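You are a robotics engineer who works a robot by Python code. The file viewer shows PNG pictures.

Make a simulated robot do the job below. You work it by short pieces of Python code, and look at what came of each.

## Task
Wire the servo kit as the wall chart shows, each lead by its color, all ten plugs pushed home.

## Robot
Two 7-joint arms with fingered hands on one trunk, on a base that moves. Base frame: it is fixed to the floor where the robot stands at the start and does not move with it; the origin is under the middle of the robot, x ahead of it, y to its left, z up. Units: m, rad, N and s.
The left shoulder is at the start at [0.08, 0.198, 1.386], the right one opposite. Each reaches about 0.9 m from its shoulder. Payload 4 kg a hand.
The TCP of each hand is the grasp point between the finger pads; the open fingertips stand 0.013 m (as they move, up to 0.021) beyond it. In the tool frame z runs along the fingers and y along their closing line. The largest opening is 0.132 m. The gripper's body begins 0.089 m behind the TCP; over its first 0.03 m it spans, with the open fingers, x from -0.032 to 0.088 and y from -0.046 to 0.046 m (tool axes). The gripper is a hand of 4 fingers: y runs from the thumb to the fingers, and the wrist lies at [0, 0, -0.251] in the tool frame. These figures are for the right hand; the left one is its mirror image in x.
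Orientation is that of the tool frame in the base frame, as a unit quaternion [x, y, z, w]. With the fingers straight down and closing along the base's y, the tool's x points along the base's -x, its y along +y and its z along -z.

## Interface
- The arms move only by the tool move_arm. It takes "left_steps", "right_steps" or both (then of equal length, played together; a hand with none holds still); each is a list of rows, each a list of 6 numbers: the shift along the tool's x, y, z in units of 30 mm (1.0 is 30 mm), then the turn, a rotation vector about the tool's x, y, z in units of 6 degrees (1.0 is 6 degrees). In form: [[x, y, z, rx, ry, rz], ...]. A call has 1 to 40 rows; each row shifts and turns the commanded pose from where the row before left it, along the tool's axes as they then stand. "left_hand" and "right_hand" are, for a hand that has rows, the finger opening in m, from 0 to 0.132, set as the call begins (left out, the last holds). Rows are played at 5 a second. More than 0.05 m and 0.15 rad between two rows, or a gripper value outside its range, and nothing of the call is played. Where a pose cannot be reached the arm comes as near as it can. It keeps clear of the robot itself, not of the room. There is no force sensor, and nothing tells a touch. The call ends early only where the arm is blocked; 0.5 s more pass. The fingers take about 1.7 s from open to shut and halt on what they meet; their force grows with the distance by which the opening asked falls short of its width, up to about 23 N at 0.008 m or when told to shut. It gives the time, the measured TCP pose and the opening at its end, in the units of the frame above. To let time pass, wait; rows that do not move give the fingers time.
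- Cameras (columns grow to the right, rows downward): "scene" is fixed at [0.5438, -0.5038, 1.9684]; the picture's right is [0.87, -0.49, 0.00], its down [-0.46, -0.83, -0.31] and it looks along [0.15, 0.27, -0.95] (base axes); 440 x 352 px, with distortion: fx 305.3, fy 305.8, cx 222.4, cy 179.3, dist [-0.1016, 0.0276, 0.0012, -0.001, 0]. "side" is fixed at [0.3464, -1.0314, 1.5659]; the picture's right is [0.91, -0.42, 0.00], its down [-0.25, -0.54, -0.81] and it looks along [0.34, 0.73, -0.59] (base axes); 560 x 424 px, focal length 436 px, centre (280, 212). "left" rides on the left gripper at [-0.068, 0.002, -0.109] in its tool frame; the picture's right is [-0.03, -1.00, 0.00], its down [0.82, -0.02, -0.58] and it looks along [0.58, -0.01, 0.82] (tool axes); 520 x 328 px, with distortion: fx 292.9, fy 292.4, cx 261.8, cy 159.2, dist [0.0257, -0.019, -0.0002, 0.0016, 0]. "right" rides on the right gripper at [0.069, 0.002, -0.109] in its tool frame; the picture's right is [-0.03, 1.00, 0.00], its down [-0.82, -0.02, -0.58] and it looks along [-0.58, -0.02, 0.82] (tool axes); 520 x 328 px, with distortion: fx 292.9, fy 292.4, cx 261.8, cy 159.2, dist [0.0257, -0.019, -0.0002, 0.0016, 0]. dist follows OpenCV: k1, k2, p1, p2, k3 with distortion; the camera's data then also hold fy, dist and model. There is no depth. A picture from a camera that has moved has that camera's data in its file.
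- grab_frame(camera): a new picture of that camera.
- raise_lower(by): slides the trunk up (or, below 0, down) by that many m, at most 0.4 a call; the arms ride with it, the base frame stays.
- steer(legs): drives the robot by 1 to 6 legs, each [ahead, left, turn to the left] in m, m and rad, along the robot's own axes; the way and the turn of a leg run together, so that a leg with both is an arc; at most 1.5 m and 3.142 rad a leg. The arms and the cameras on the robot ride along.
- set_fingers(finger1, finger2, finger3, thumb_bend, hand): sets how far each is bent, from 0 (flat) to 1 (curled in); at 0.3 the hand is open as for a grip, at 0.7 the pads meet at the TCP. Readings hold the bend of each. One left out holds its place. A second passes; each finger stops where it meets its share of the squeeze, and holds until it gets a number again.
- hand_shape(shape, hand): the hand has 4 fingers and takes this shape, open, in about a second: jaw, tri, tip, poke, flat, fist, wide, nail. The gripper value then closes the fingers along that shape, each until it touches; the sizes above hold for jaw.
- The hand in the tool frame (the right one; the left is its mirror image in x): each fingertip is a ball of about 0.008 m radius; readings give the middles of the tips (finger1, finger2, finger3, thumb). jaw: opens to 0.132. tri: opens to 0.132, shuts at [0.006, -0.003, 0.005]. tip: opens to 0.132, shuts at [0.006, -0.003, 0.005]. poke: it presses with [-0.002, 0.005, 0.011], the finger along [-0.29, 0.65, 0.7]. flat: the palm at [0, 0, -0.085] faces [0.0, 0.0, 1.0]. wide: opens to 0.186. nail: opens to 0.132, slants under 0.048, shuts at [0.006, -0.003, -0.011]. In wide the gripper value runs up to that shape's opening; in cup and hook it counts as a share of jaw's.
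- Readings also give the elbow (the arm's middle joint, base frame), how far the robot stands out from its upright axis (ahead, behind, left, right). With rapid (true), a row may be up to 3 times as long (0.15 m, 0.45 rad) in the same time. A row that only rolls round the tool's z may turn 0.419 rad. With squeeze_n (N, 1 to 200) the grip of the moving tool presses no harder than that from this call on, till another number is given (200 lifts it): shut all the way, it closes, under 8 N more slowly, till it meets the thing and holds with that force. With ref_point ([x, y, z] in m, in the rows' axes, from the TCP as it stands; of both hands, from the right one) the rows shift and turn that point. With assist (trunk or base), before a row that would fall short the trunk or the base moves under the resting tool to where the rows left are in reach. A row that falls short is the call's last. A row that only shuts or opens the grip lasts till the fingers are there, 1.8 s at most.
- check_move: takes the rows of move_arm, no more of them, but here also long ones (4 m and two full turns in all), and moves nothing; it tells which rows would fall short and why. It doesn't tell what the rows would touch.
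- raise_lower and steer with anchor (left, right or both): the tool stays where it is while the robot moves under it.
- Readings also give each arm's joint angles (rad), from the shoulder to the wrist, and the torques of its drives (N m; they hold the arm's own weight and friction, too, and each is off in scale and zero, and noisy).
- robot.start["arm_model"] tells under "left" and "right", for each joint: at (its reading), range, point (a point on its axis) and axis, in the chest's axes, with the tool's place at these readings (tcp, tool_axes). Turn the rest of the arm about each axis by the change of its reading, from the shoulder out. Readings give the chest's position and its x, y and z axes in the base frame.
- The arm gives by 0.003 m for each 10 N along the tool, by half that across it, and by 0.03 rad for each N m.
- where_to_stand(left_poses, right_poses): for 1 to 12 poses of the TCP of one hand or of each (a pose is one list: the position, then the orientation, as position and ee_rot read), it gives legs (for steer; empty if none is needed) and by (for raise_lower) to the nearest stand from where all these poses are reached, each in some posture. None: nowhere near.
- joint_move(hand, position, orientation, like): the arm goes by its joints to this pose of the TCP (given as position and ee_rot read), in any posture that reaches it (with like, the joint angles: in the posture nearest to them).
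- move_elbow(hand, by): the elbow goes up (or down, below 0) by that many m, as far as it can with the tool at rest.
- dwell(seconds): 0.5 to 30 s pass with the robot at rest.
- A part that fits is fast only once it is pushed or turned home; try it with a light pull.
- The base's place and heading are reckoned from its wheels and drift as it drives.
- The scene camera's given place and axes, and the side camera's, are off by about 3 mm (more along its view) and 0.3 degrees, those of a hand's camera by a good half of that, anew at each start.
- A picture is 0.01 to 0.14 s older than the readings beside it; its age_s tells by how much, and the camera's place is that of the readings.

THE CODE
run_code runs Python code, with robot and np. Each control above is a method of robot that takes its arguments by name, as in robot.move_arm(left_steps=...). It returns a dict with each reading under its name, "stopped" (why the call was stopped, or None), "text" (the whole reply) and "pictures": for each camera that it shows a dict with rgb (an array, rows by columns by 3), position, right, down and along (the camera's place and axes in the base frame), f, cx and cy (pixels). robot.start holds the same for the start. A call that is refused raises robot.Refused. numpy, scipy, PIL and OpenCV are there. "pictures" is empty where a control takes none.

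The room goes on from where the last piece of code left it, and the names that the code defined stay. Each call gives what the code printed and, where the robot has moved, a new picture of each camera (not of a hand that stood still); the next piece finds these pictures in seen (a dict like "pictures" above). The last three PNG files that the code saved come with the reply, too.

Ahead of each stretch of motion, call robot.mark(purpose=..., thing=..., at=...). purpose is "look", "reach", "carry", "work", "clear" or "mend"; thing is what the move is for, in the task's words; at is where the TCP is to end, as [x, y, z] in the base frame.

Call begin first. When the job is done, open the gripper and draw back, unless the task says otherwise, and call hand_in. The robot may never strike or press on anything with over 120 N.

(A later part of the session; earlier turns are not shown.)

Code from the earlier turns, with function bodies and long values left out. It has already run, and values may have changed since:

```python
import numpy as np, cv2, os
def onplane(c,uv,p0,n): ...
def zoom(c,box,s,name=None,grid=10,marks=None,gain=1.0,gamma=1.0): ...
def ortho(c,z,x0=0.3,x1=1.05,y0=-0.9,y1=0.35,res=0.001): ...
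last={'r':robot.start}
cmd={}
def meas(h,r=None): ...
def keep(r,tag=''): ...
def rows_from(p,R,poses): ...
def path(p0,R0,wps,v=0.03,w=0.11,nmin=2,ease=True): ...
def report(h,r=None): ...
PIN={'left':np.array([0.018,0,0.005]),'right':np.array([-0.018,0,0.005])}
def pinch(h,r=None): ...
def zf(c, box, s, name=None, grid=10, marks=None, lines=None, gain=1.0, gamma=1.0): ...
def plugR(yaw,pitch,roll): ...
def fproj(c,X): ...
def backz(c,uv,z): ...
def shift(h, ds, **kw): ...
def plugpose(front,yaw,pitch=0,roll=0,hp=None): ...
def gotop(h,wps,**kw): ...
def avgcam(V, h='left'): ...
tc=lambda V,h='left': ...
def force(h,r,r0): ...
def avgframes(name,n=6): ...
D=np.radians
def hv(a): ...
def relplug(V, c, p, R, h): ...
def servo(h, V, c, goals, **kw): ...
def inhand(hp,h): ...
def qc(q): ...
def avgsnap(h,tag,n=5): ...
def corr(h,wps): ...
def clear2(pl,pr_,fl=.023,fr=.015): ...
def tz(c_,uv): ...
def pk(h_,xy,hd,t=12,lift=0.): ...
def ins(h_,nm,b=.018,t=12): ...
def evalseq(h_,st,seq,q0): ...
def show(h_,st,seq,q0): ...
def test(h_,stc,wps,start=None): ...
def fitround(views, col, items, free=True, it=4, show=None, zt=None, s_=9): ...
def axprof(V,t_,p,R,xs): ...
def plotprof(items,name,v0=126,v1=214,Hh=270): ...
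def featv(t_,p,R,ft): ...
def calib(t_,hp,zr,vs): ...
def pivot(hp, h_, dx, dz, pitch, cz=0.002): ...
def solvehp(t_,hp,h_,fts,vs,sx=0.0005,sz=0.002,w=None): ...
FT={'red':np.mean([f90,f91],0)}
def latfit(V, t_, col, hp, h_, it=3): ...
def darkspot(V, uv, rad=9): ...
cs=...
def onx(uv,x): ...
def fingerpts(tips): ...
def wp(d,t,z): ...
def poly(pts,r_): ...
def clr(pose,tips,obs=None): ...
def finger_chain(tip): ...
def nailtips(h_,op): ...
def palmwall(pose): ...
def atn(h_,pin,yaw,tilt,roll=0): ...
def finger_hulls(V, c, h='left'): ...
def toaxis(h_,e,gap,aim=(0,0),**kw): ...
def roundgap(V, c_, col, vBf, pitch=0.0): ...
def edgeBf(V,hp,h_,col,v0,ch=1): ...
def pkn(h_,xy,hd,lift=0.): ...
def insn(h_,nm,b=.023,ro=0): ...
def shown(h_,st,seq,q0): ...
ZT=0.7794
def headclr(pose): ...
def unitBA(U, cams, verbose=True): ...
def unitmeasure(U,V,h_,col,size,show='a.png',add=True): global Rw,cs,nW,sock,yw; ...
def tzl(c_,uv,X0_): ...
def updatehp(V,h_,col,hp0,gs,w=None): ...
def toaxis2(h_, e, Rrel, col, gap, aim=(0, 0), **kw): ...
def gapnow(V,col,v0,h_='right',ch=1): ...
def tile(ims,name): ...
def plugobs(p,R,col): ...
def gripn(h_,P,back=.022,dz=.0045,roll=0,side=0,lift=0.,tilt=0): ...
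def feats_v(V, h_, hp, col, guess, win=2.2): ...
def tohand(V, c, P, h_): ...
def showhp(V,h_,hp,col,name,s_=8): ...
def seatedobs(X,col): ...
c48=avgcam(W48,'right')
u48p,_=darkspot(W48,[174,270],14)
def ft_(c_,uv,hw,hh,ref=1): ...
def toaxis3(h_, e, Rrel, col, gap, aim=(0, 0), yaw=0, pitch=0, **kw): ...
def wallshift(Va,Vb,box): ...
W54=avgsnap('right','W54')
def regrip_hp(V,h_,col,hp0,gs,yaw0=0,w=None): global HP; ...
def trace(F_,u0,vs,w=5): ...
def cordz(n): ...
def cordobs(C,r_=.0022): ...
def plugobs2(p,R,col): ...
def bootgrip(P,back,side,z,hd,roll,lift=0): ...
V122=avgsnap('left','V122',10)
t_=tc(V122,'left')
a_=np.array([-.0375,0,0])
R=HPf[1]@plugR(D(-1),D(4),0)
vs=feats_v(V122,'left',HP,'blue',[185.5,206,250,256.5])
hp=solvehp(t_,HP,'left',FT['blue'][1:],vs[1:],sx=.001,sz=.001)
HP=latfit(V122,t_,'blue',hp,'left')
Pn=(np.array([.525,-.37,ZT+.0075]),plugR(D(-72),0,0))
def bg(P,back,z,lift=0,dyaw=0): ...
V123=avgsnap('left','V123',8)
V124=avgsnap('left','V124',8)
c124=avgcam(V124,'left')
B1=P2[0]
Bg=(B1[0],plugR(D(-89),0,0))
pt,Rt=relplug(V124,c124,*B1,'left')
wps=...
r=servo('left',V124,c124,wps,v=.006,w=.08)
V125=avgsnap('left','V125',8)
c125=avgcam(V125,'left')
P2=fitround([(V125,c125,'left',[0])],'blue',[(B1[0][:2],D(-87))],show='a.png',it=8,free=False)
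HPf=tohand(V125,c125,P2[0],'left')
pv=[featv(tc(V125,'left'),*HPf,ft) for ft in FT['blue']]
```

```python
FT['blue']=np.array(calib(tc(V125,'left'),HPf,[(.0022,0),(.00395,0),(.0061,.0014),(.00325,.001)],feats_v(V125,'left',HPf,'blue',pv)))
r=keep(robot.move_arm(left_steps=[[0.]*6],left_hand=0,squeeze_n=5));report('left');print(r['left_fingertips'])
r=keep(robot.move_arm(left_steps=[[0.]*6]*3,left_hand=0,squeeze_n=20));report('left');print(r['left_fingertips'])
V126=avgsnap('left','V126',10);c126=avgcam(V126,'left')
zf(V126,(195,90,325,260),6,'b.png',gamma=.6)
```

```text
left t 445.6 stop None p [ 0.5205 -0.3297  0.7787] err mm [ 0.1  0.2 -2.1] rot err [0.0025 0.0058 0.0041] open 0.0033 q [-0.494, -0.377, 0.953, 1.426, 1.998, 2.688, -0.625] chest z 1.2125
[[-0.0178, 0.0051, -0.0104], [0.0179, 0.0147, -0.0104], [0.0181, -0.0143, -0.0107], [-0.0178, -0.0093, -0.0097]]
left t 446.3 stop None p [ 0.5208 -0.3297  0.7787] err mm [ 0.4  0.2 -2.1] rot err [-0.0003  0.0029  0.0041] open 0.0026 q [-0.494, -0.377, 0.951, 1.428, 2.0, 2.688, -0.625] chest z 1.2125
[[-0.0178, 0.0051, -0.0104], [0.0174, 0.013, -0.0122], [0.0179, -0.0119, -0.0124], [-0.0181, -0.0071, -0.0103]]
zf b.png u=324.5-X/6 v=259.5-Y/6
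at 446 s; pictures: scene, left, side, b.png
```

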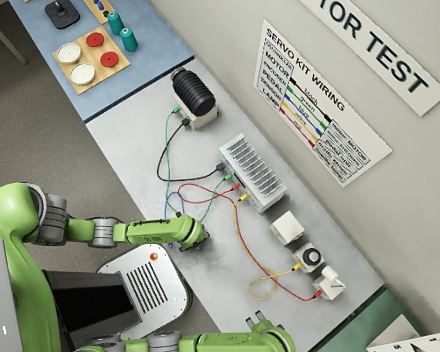

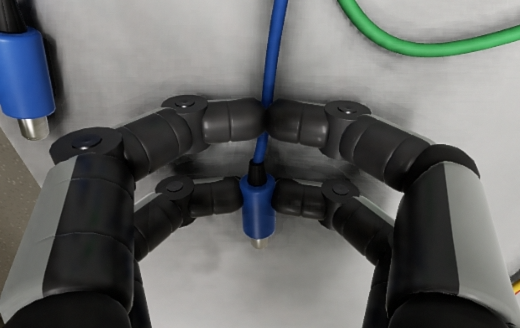

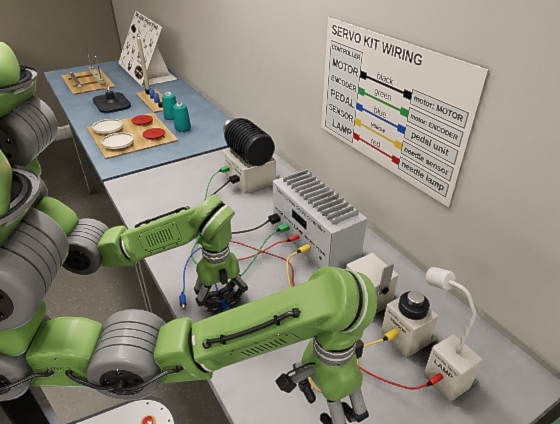

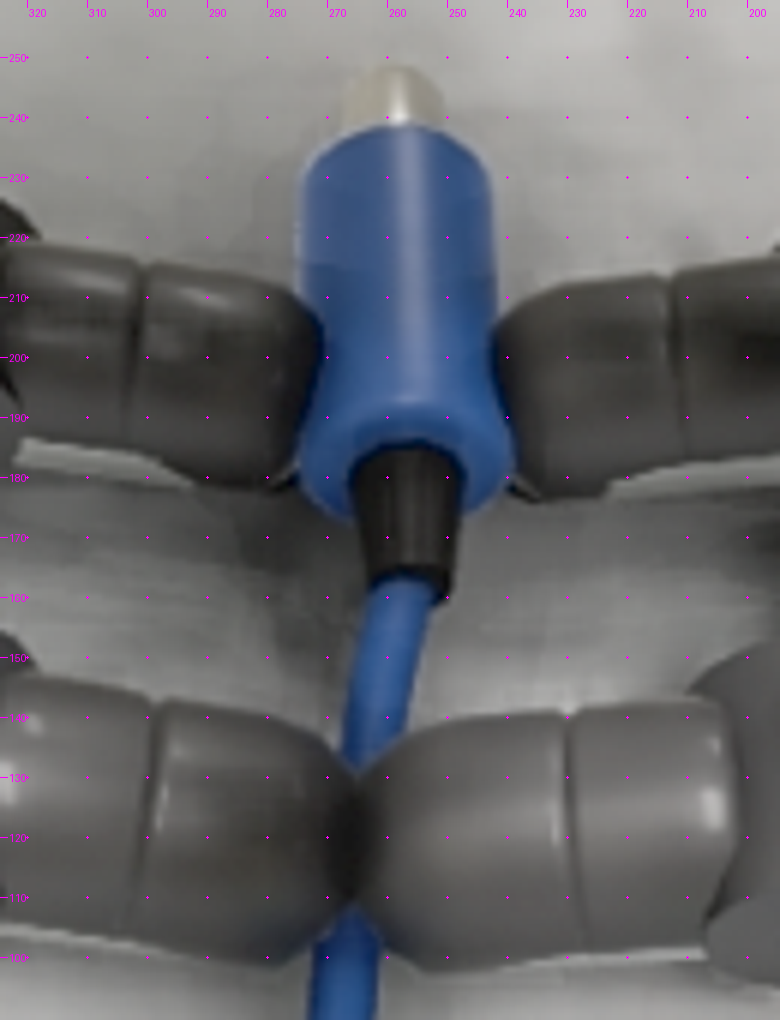

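```python
HP=HPf;HP=updatehp(V126,'left','blue',HPf,[163,185.5,238.8,248.7]);showhp(V126,'left',HP,'blue','a.png')
sock=np.array([.7857,-.3361,.8235]);yw=.126;Rw=plugR(yw,0,0);nW=hv(yw);dw=sock@nW
OBS={'yellow':seatedobs(np.array([.7794,-.2865,.8235]),'yellow')}
tipsL=np.array(last['r']['left_fingertips'])
for ro in(0,3,6):
    po=plugpose(sock,yw,D(-1),D(ro));print(ro,clr(po,tipsL,OBS),clr(po,nailtips('left',.021),OBS)['yellow'],palmwall(po))
pm,Rm=meas('left')
wps=[(pm+[0,0,.02],Rm),plugpose([.615,-.37,.835],D(-40),D(-2),D(3)),plugpose(sock-nW*.07+[0,0,.006],yw-D(4),D(-2),D(5))]
gotop('left',wps+[plugpose(sock+nW*.008,yw,0,D(5))],check=True,v=.03,w=.14)
print(clear2([plugpose(sock,yw,0,D(5))],[meas('right')]))
```

```text
marks [162.51 186.21 238.73 248.52]
slip fwd,up mm [-0.13  1.09] nose-up deg 2.4 res px [ 0.16 -0.13 -0.15  0.13]
side mm 0.25 yaw -0.6 bias 0.00 pts 87 rms 0.29
pinch in plug [-22.7   0.3   1.4] plug ypr in hand [ 2.  -2.7  0. ]
zf a.png u=285.5-X/8 v=259.5-Y/8
0 {'yellow': (4, 2), 'wall': 7, 'low': [37.3, 38.0, 38.2, 37.2]} (-1, 2) 0
3 {'yellow': (6, 2), 'wall': 7, 'low': [37.1, 37.4, 38.8, 37.6]} (1, 2) 0
6 {'yellow': (7, 2), 'wall': 7, 'low': [36.9, 36.7, 39.4, 38.1]} (3, 2) 0
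17 rows every row is in reach
left fingertips at the last pose, as now bent (base frame): [[0.736, -0.346, 0.825], [0.772, -0.351, 0.825], [0.77, -0.326, 0.827], [0.735, -0.333, 0.826]]
[239]
at 446 s; pictures: scene, side, a.png
```

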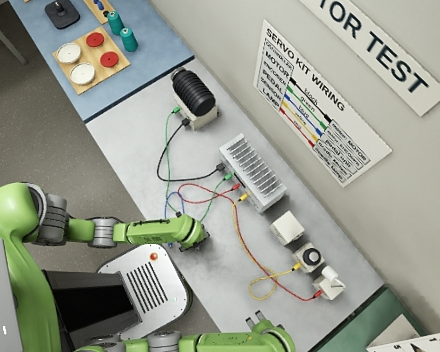

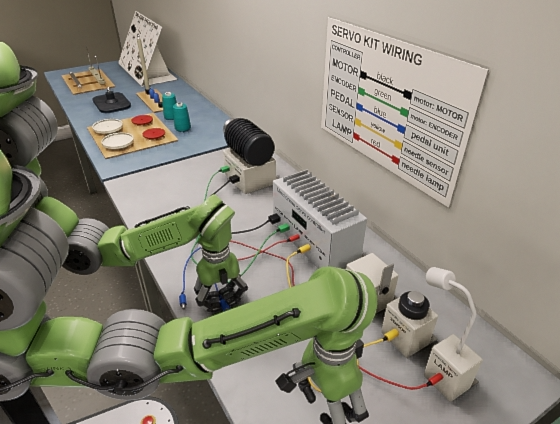

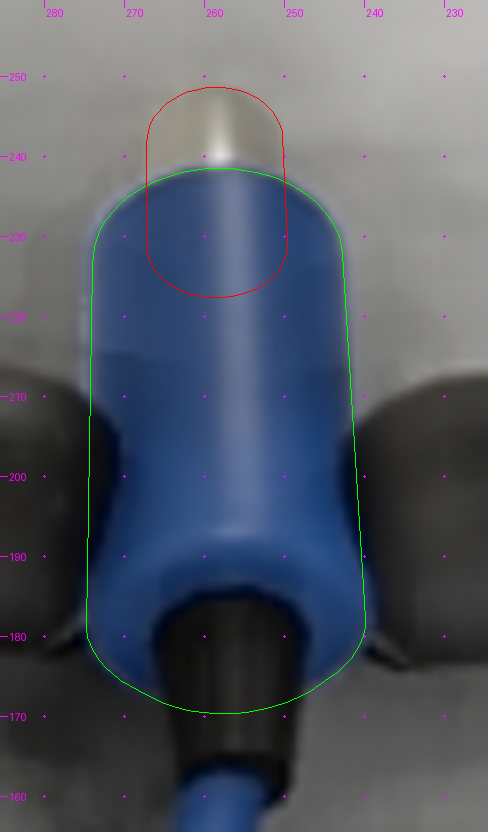

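```python
po=plugpose(sock,yw,D(-1),D(9));print(clr(po,tipsL,OBS),clr(po,nailtips('left',.021),OBS)['yellow'])
wps=[(pm+[0,0,.02],Rm),plugpose([.615,-.37,.835],D(-40),D(-2),D(4)),plugpose(sock-nW*.07+[0,0,.006],yw-D(3),D(-2),D(9))]
p_,R_=cmd['left'];ps=path(p_,R_,corr('left',wps+[plugpose(sock+nW*.008,yw,0,D(9))]),.03,.14);t=robot.check_move(left_steps=rows_from(p_,R_,ps))['text'];print(t)
assert 'every row' in t
robot.mark(purpose='carry',thing='blue plug to the controller PEDAL socket',at=po[0].tolist())
r=gotop('left',wps,v=.024,w=.12)
V127=avgsnap('left','V127',8);c127=avgcam(V127,'left');print(r['left_fingertips'])
zf(V127,(150,90,400,328),4,'a.png',gamma=.7,grid=20,marks=fproj(c127,np.array([sock])))
```

```text
{'yellow': (9, 2), 'wall': 7, 'low': [36.7, 36.0, 40.0, 38.5]} (5, 2)
every row is in reach
left fingertips at the last pose, as now bent (base frame): [[0.736, -0.346, 0.825], [0.772, -0.351, 0.824], [0.77, -0.326, 0.828], [0.735, -0.333, 0.827]]
left t 450.4 stop None p [ 0.6745 -0.3455  0.8175] err mm [-0.4  0.4 -4.2] rot err [-0.0017  0.      0.002 ] open 0.0022 q [-0.44, 0.429, 0.456, 1.091, 1.723, 2.834, 0.716] chest z 1.2124
[[-0.0178, 0.0051, -0.0104], [0.0174, 0.013, -0.0122], [0.0179, -0.0119, -0.0124], [-0.0181, -0.0071, -0.0103]]
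zf a.png u=399.5-X/4 v=327.5-Y/4
at 450 s; pictures: scene, left, side, a.png
```

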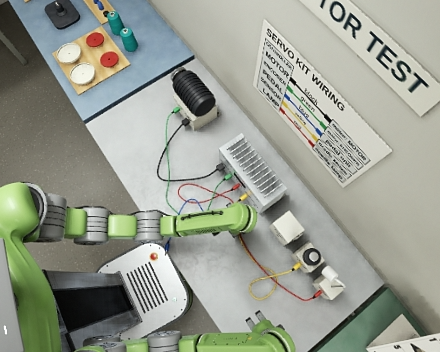

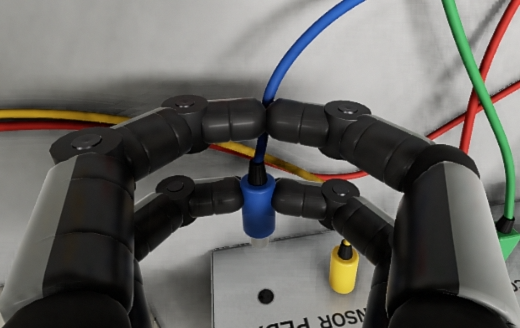

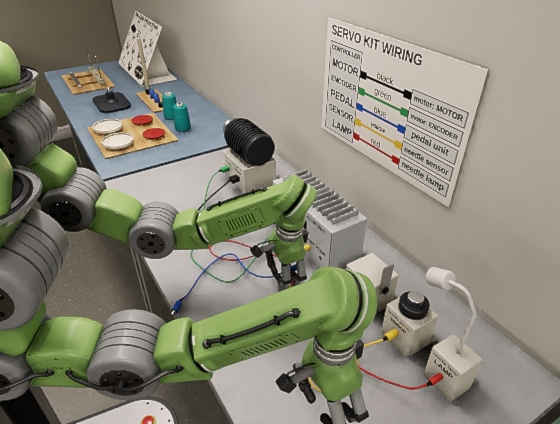

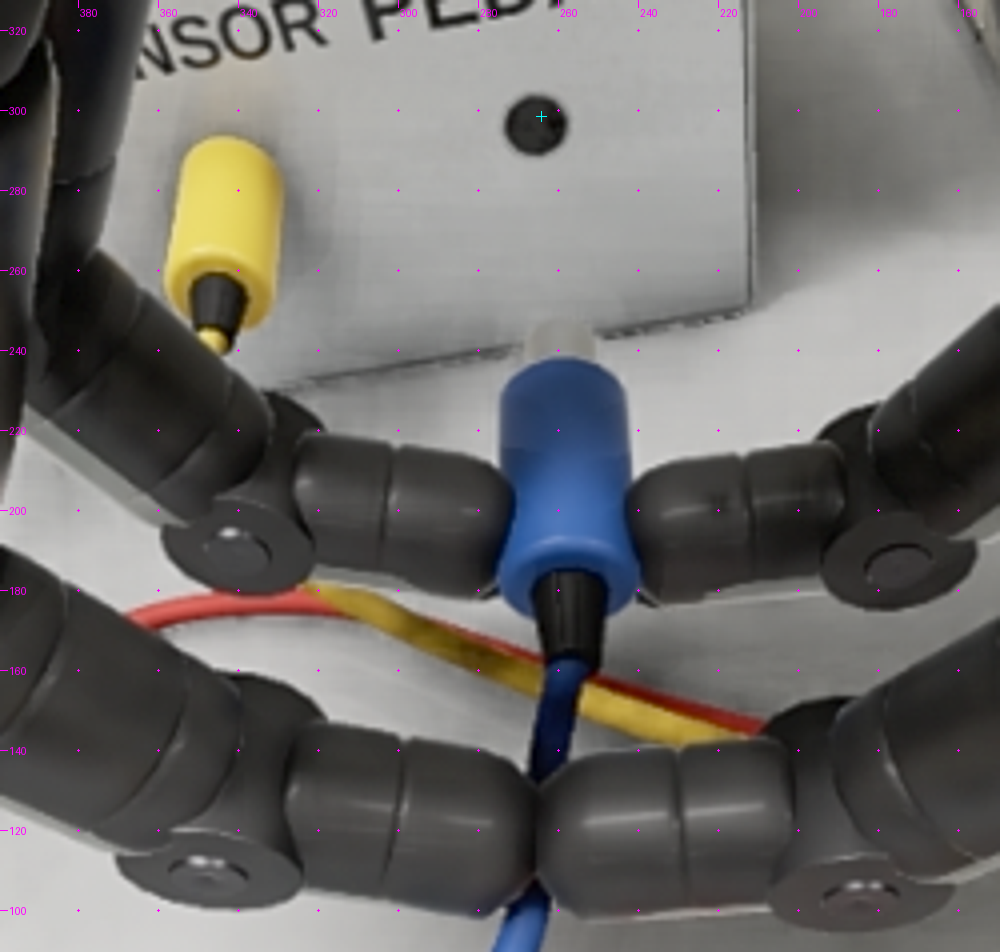

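```python
S_=avgframes('scene',10);S2_=avgframes('side',12)
ortho(S2_,ZT+.005,.36,.80,-.48,-.05,.0005).save('a.png')
tile([zoom(S2_,(150,235,290,335),6,None,gamma=.8),zoom(S_,(150,225,195,270),12,None,gamma=.8)],'b.png')
```

```text
at 450 s; pictures: a.png, b.png
```

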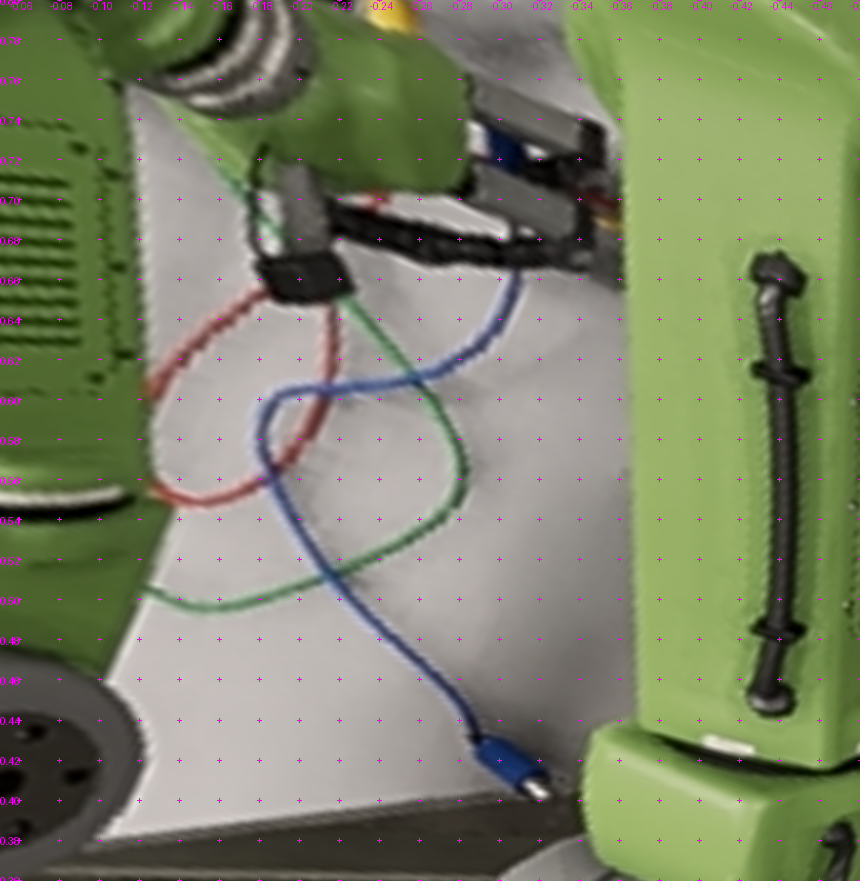

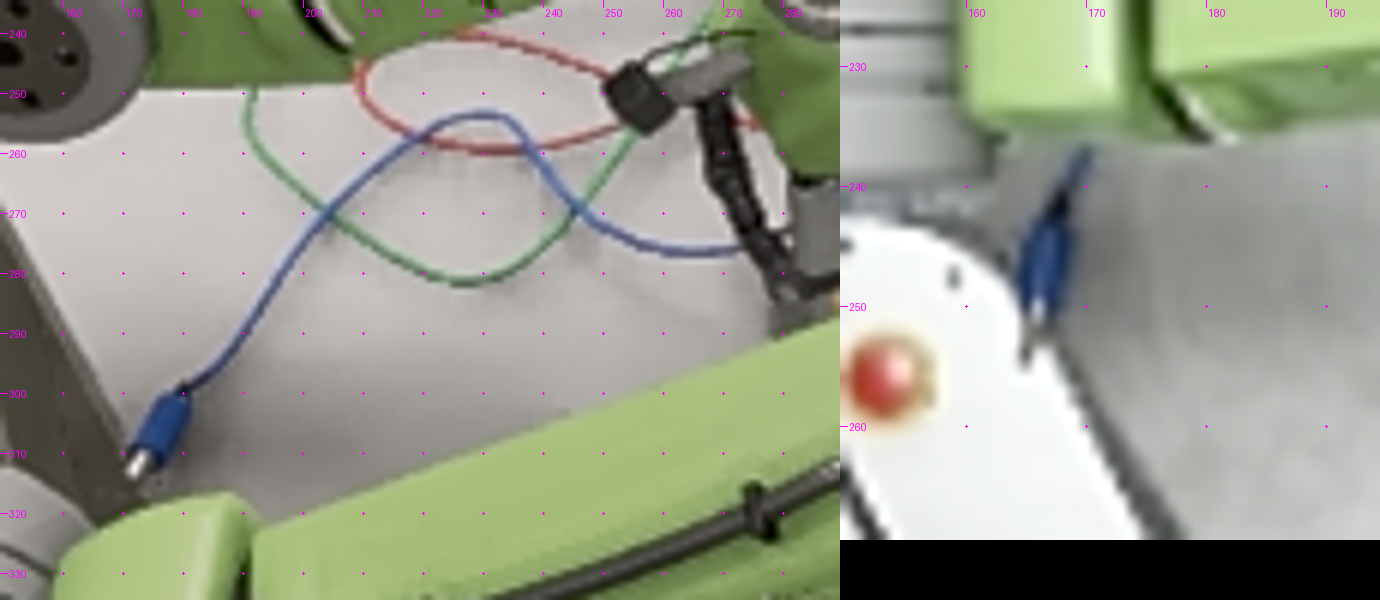

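```python
HP=updatehp(V127,'left','blue',HPf,[162.5,186.2,238.5,248.3],w=[.25,.25,.3,.5])
u127,E_=darkspot(V127,[265.5,296],12);s1=onplane(c127,u127,sock,nW);print(u127,s1)
r=servo('left',V127,c127,[plugpose(s1-nW*.027+[0,0,.0005],yw+D(.5),D(-1.5),D(9))],v=.010)
V128=avgsnap('left','V128',8);c128=avgcam(V128,'left')
zf(V128,(150,130,400,328),4,'a.png',gamma=.7,grid=20,marks=fproj(c128,np.array([s1])))
S_=avgframes('scene',10);S2_=avgframes('side',12)
tile([zoom(S2_,(150,235,290,335),6,None,gamma=.8),zoom(S_,(150,225,195,270),12,None,gamma=.8)],'b.png')
```

```text
marks [162.41 185.64 238.13 248.14]
slip fwd,up mm [0.06 0.62] nose-up deg 2.5 res px [-0.05  0.06 -0.04  0.04]
side mm 0.27 yaw 0.1 bias 0.10 pts 89 rms 0.25
pinch in plug [-22.9   0.3   1.9] plug ypr in hand [ 2.6 -2.8 -0. ]
[265.4574 296.1036] [ 0.7856 -0.3351  0.8222]
left t 452.6 stop None p [ 0.7188 -0.3424  0.8132] err mm [ 0.6 -0.5 -3.3] rot err [ 0.0004 -0.0003  0.0021] open 0.0023 q [-0.396, 0.693, 0.18, 1.014, 1.932, 2.611, 0.937] chest z 1.2124
zf a.png u=399.5-X/4 v=327.5-Y/4
at 454 s; pictures: scene, left, side, a.png, b.png
```

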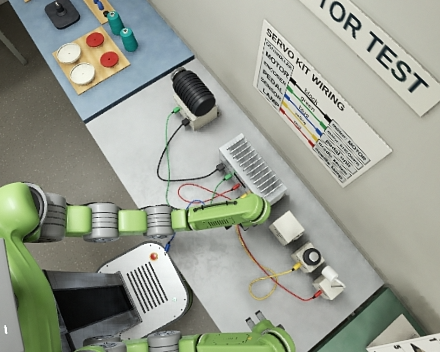

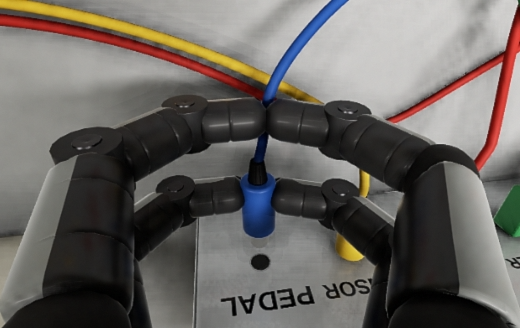

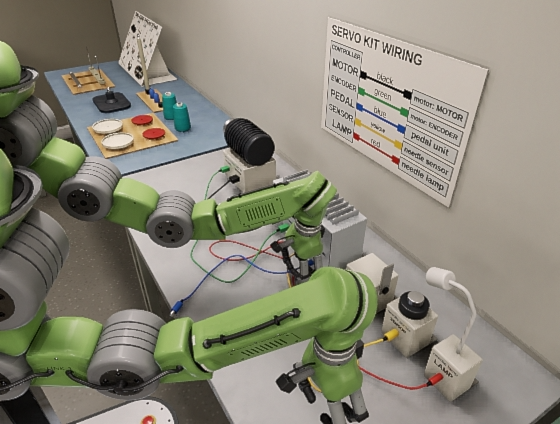

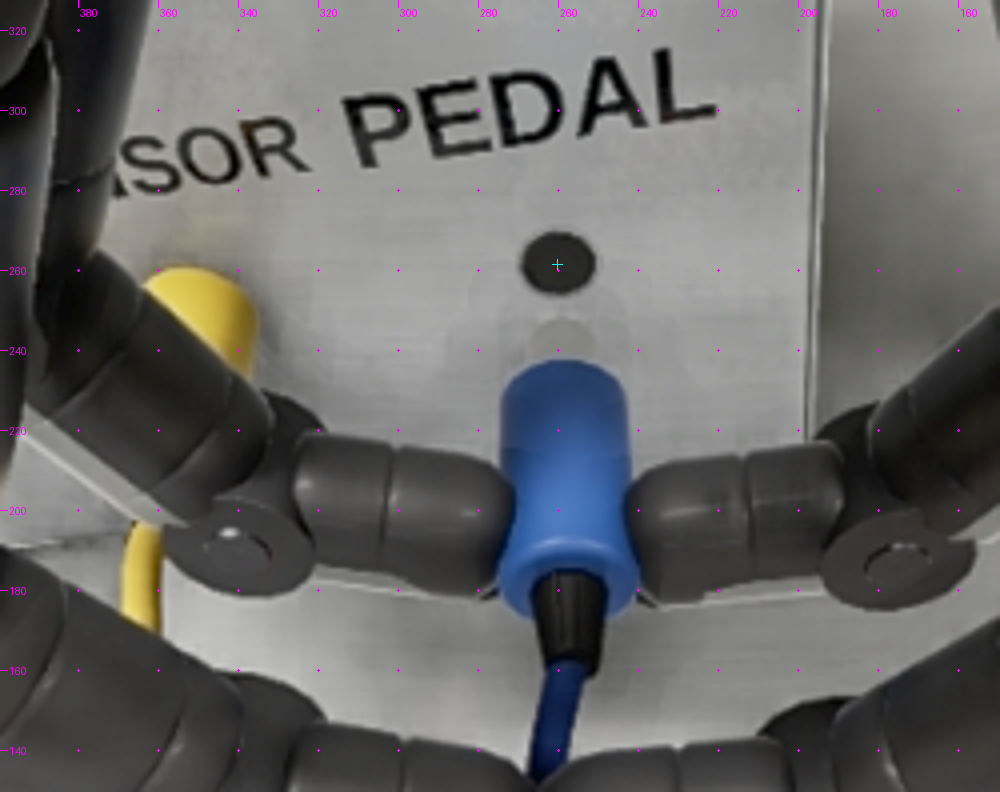

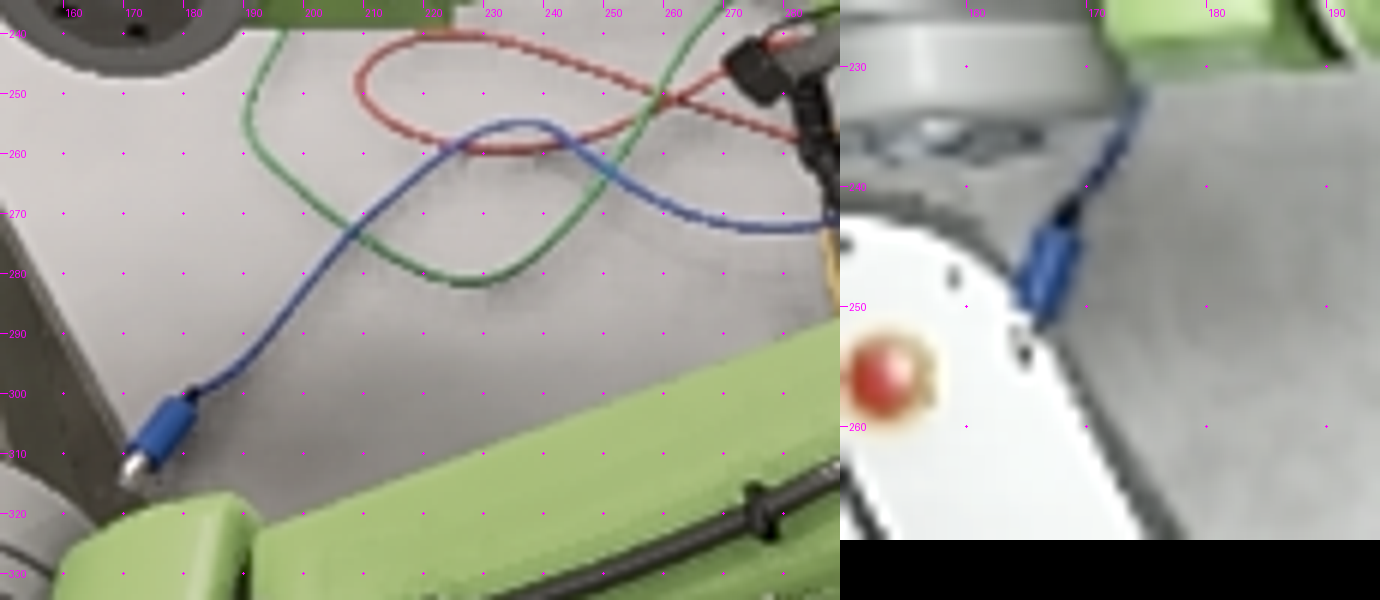

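```python
u128,E_=darkspot(V128,[260,262],13);X0_=np.array([.7857,-.3358,.8230]);c54=avgcam(W54,'right');u54,_=darkspot(W54,[195,229],11)
FE=[([305,295],.005,.006),([287,298],.005,.006),([267,301],.005,.006),([247,304],.005,.006),([229,305],.005,.006),([330,291],.004,.005),([347,289],.004,.005),([362,286],.004,.005)]
UP={'X0':X0_.copy(),'yaw':.126,'z':.823,'sz':.001,'cams':[c48,c54,c127,c128],'spots':{0:u48p,1:u54,2:u127,3:u128},'feats':[ft_(c128,a,b,c_,3) for a,b,c_ in FE]}
HP=updatehp(V128,'left','blue',HPf,[162.5,185.7,238.2,248.1],w=[.25,.25,.3,.5])
e,Rrel=unitmeasure(UP,V128,'left','blue',.010)
UP2={'X0':X0_.copy(),'yaw':.126,'z':.823,'sz':.001,'cams':[c127,c128],'spots':{0:u127,1:u128},'feats':[ft_(c128,a,b,c_,1) for a,b,c_ in FE]}
_=unitmeasure(UP2,V128,'left','blue',.010,show=None)
X_=np.array([onplane(cs[-1],e_,sock,nW) for e_ in E_]);print('dia',1e3*np.ptp(X_@Rw[:,1]),1e3*np.ptp(X_[:,2]))
e,Rrel=unitmeasure(UP,V128,'left','blue',.010,show=None)
```

```text
marks [162.06 185.48 237.48 248.16]
slip fwd,up mm [0.09 0.38] nose-up deg 2.4 res px [ 0.03 -0.09  0.21 -0.38]
side mm 0.21 yaw 0.1 bias 0.03 pts 87 rms 0.31
pinch in plug [-22.9   0.4   2.1] plug ypr in hand [ 2.6 -2.8 -0. ]
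socket [ 0.785  -0.3357  0.8232] yaw 0.1263 seen [5, 8, 1, 8] cost 3/73 cams [[-0.6, -0.0, -0.5], [-0.2, 0.5, 0.0], [0.3, -0.3, 0.4], [0.6, -0.1, -0.1]]
tip from socket (in, left, up) mm [-14.63  -0.03  -0.5 ] yaw,pitch(down),roll deg [ 0.5 -1.5  9. ]
pinch from socket (in,left,up) mm [-47.8  -0.3   0.8] tilt -1.3 roll 9.0 yaw -1.9
zf None u=298.5-X/9 v=286.5-Y/9
zf None u=298.5-X/9 v=286.5-Y/9
socket [ 0.7848 -0.3353  0.8228] yaw 0.1260 seen [1, 1] cost 0/35 cams [[0.1, -0.1, 0.1], [-0.0, 0.1, -0.0]]
tip from socket (in, left, up) mm [-15.13  -0.16  -0.08] yaw,pitch(down),roll deg [ 0.6 -1.5  9.1]
pinch from socket (in,left,up) mm [-48.3  -0.4   1.2] tilt -1.4 roll 9.0 yaw -1.9
dia 10.33258503581952 10.204498590532074
socket [ 0.785  -0.3357  0.8232] yaw 0.1263 seen [5, 8, 1, 8] cost 3/73 cams [[-0.6, -0.0, -0.5], [-0.2, 0.5, 0.0], [0.3, -0.3, 0.4], [0.6, -0.1, -0.1]]
tip from socket (in, left, up) mm [-14.63  -0.03  -0.5 ] yaw,pitch(down),roll deg [ 0.5 -1.5  9. ]
pinch from socket (in,left,up) mm [-47.8  -0.3   0.8] tilt -1.3 roll 9.0 yaw -1.9
at 454 s; pictures: a.png
```

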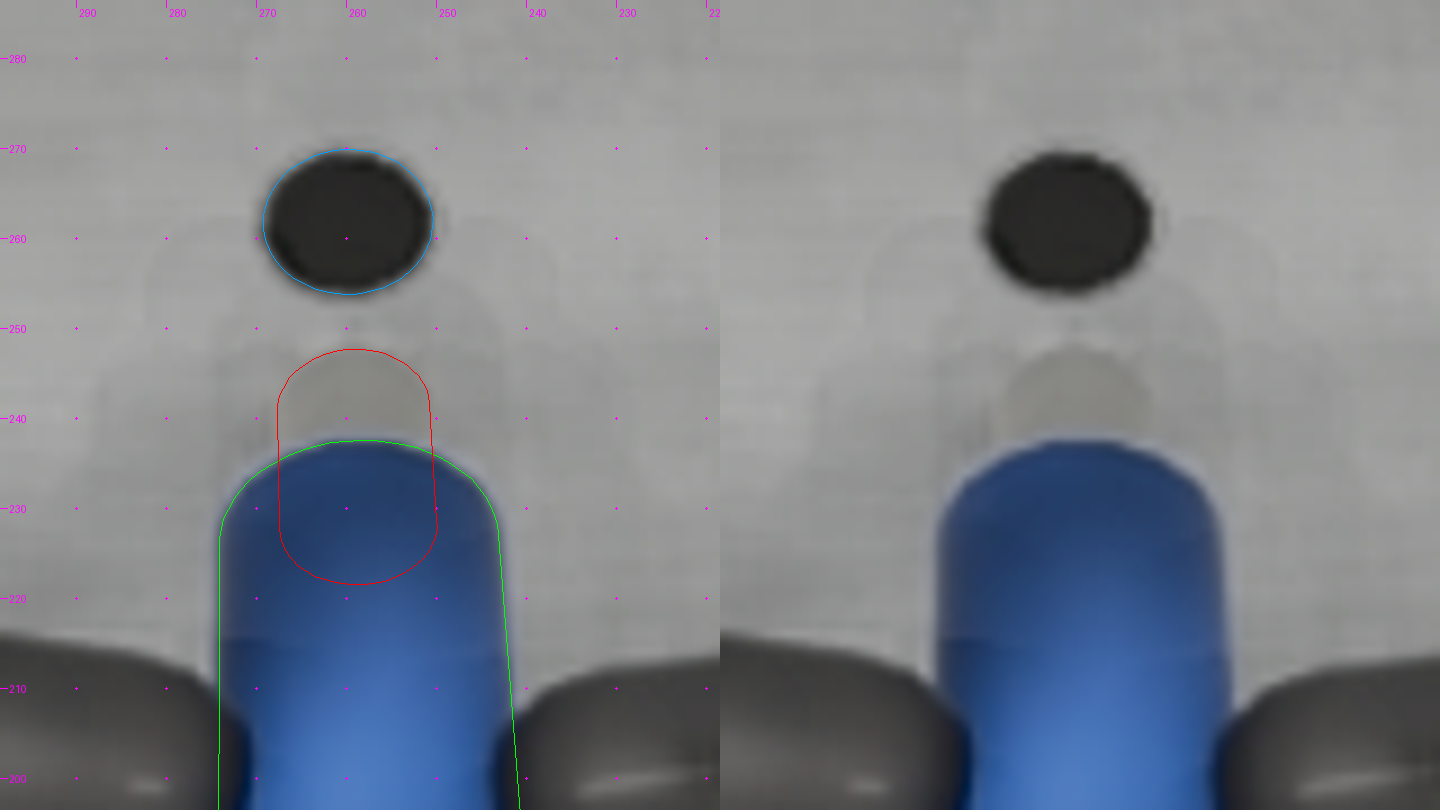

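```python
r=toaxis3('left',e,Rrel,'blue',.002,aim=(0,.0002),yaw=.5,pitch=-1.2,v=.006)
V129=avgsnap('left','V129',8)
e,Rrel=unitmeasure(UP,V129,'left','blue',.010);print(feats_v(V129,'left',HP,'blue',[162,185.5,237.5,247.8]))
```

```text
left t 455.5 stop None p [ 0.7322 -0.34    0.8159] err mm [ 1.6  0.3 -1.6] rot err [-0.0034  0.0059  0.0017] open 0.0018 q [-0.382, 0.768, 0.129, 0.955, 1.984, 2.557, 0.974] chest z 1.2124
socket [ 0.7851 -0.3355  0.8234] yaw 0.1269 seen [5, 8, 1, 9, 8] cost 4/95 cams [[-0.5, 0.1, -0.4], [-0.2, 0.6, 0.2], [0.3, -0.2, 0.6], [0.7, 0.1, 0.1], [-0.2, -0.4, -0.8]]
tip from socket (in, left, up) mm [-2.56  0.43  0.42] yaw,pitch(down),roll deg [ 0.5 -0.7  9. ]
pinch from socket (in,left,up) mm [-35.7   0.2   2.1] tilt -2.1 roll 8.9 yaw -2.1
zf None u=298.5-X/9 v=286.5-Y/9
zf None u=298.5-X/9 v=286.5-Y/9
[161.83 185.43 237.44 247.78]
at 456 s; pictures: scene, left, side, a.png
```

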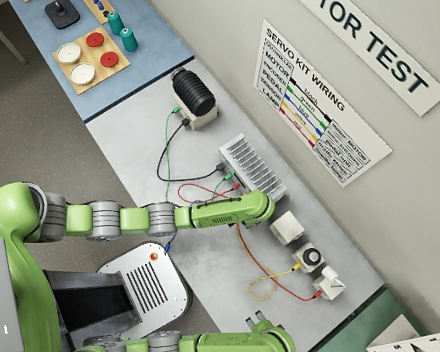

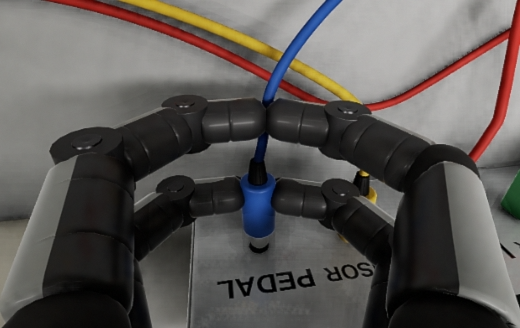

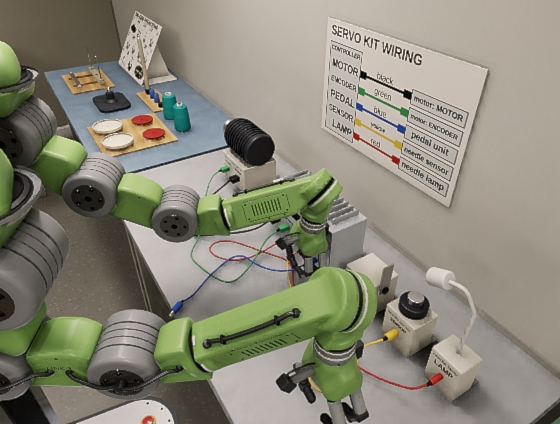

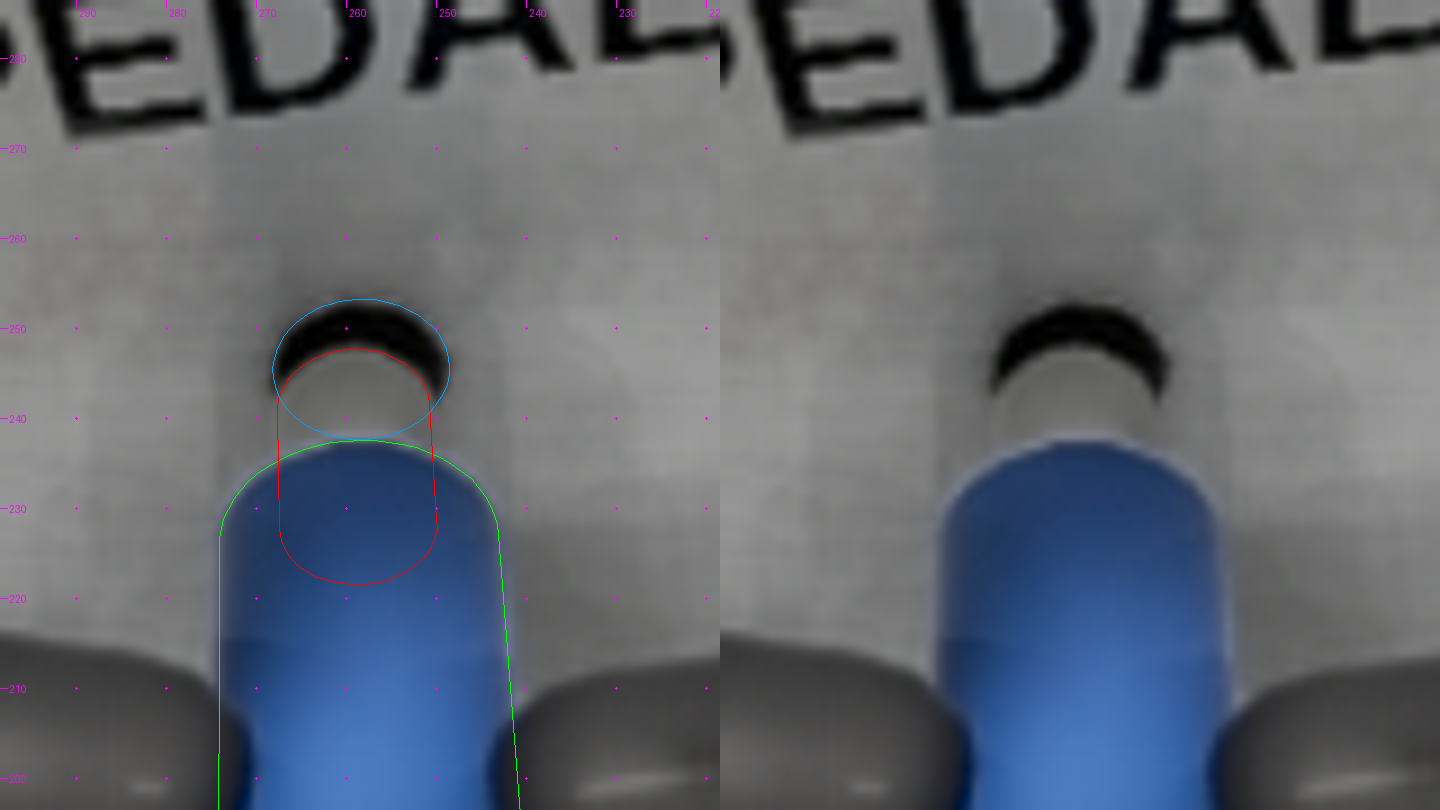

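```python
robot.mark(purpose='work',thing='blue plug into the controller PEDAL socket',at=(meas('left')[0]+nW*.013).tolist())
r0=last['r'];p0_=pinch('left')
r=shift('left',[Rw@[.0015,-.0003,-.0002],Rw@[.005,-.0003,-.0001],Rw@[.012,-.0003,.0006]],v=.0035)
V130=avgsnap('left','V130');print('moved',np.round(1e3*Rw.T@(pinch('left')-p0_),2),'F',force('left',r,r0))
e,Rrel=unitmeasure(UP,V130,'left','blue',.010,add=False);print(feats_v(V130,'left',HP,'blue',[161.5,185,237]))
```

```text
left t 456.9 stop None p [ 0.7404 -0.3395  0.8147] err mm [-2.2 -0.4 -3.4] rot err [-0.0015  0.008   0.0018] open 0.0018 q [-0.374, 0.829, 0.08, 0.909, 2.04, 2.489, 1.025] chest z 1.212
pinch [ 0.7589 -0.3394  0.8248]
moved [ 8.22 -0.56 -1.24] F [ 7.3 -0.2  0.6]
socket [ 0.7847 -0.3355  0.8236] yaw 0.1270 seen [5, 8, 1, 9, 8, 7] cost 5/115 cams [[-0.7, 0.1, -0.4], [-0.3, 0.6, 0.1], [0.3, -0.2, 0.6], [0.5, 0.1, 0.1], [-0.3, -0.3, -0.8], [0.4, -0.2, -0.0]]
tip from socket (in, left, up) mm [ 6.69 -0.17  0.19] yaw,pitch(down),roll deg [ 0.5 -0.7  9. ]
pinch from socket (in,left,up) mm [-26.4  -0.4   1.9] tilt -2.1 roll 8.9 yaw -2.1
zf None u=298.5-X/9 v=286.5-Y/9
zf None u=298.5-X/9 v=286.5-Y/9
[160.57 184.42 236.59]
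at 457 s; pictures: scene, left, side, a.png
```

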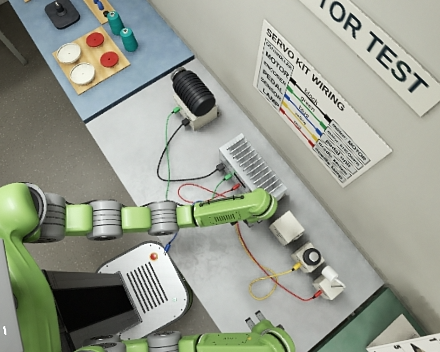

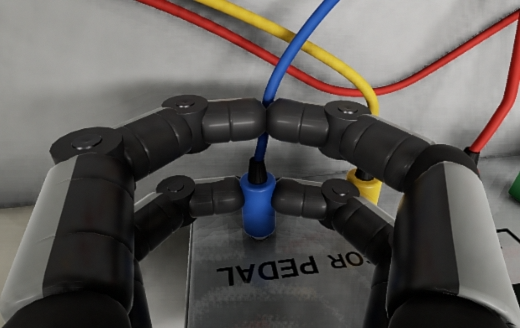

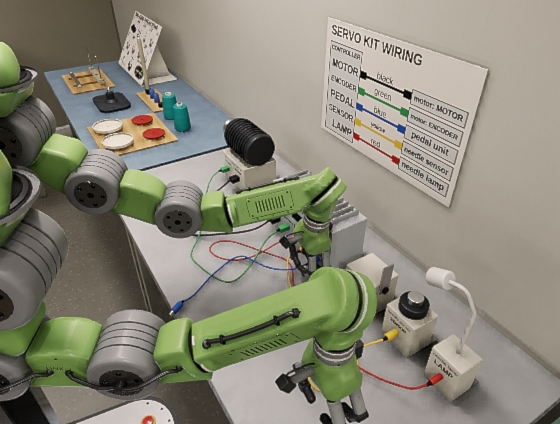

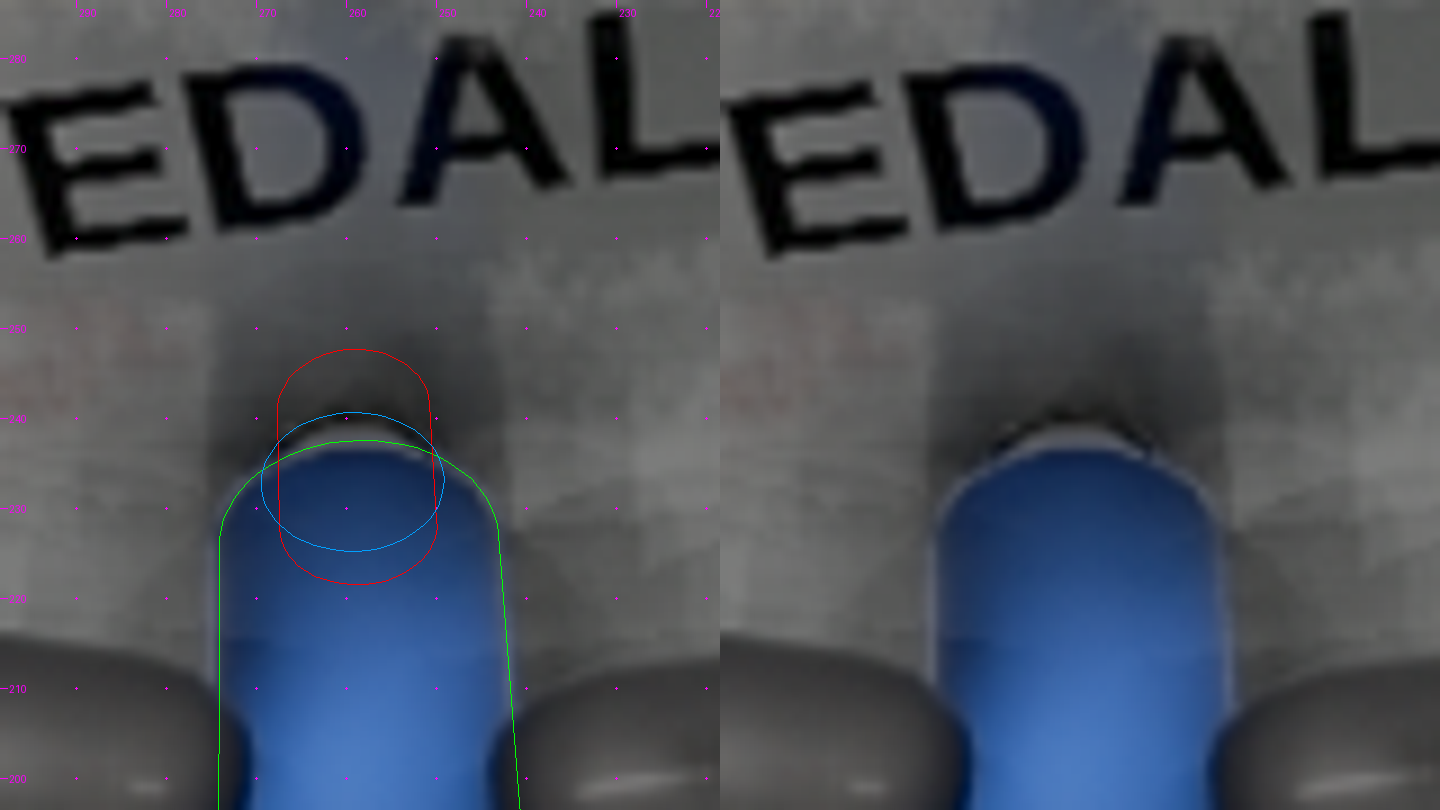

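```python
r=shift('left',[Rw@[.0072,.0002,.0008]],v=.0035)
V131=avgsnap('left','V131');print('moved',np.round(1e3*Rw.T@(pinch('left')-p0_),2),'F',force('left',r,r0))
e,Rrel=unitmeasure(UP,V131,'left','blue',.010,add=False);print(feats_v(V131,'left',HP,'blue',[160,184,236]),gapnow(V131,'blue',236,'left',ch=0))
```

```text
left t 458.1 stop None p [ 0.7464 -0.3389  0.8163] err mm [-3.3 -0.9 -2.6] rot err [-0.0014  0.0059  0.0036] open 0.0018 q [-0.368, 0.866, 0.052, 0.878, 2.073, 2.443, 1.054] chest z 1.2129
pinch [ 0.7649 -0.3388  0.8264]
moved [14.23 -0.69  0.4 ] F [11.5 -0.6  0.6]
socket [ 0.7849 -0.3355  0.8235] yaw 0.1274 seen [5, 8, 1, 9, 8, 4] cost 5/109 cams [[-0.6, 0.1, -0.3], [-0.2, 0.6, 0.2], [0.3, -0.2, 0.6], [0.5, 0.1, 0.2], [-0.3, -0.4, -0.8], [0.3, -0.0, -0.2]]
tip from socket (in, left, up) mm [11.96 -0.12  0.91] yaw,pitch(down),roll deg [ 0.6 -0.8  9. ]
pinch from socket (in,left,up) mm [-21.2  -0.4   2.6] tilt -2.1 roll 8.9 yaw -2.0
zf None u=298.5-X/9 v=286.5-Y/9
zf None u=298.5-X/9 v=286.5-Y/9
[160.5  183.89 235.61] (235.57, -1.24)
at 458 s; pictures: scene, left, side, a.png
```

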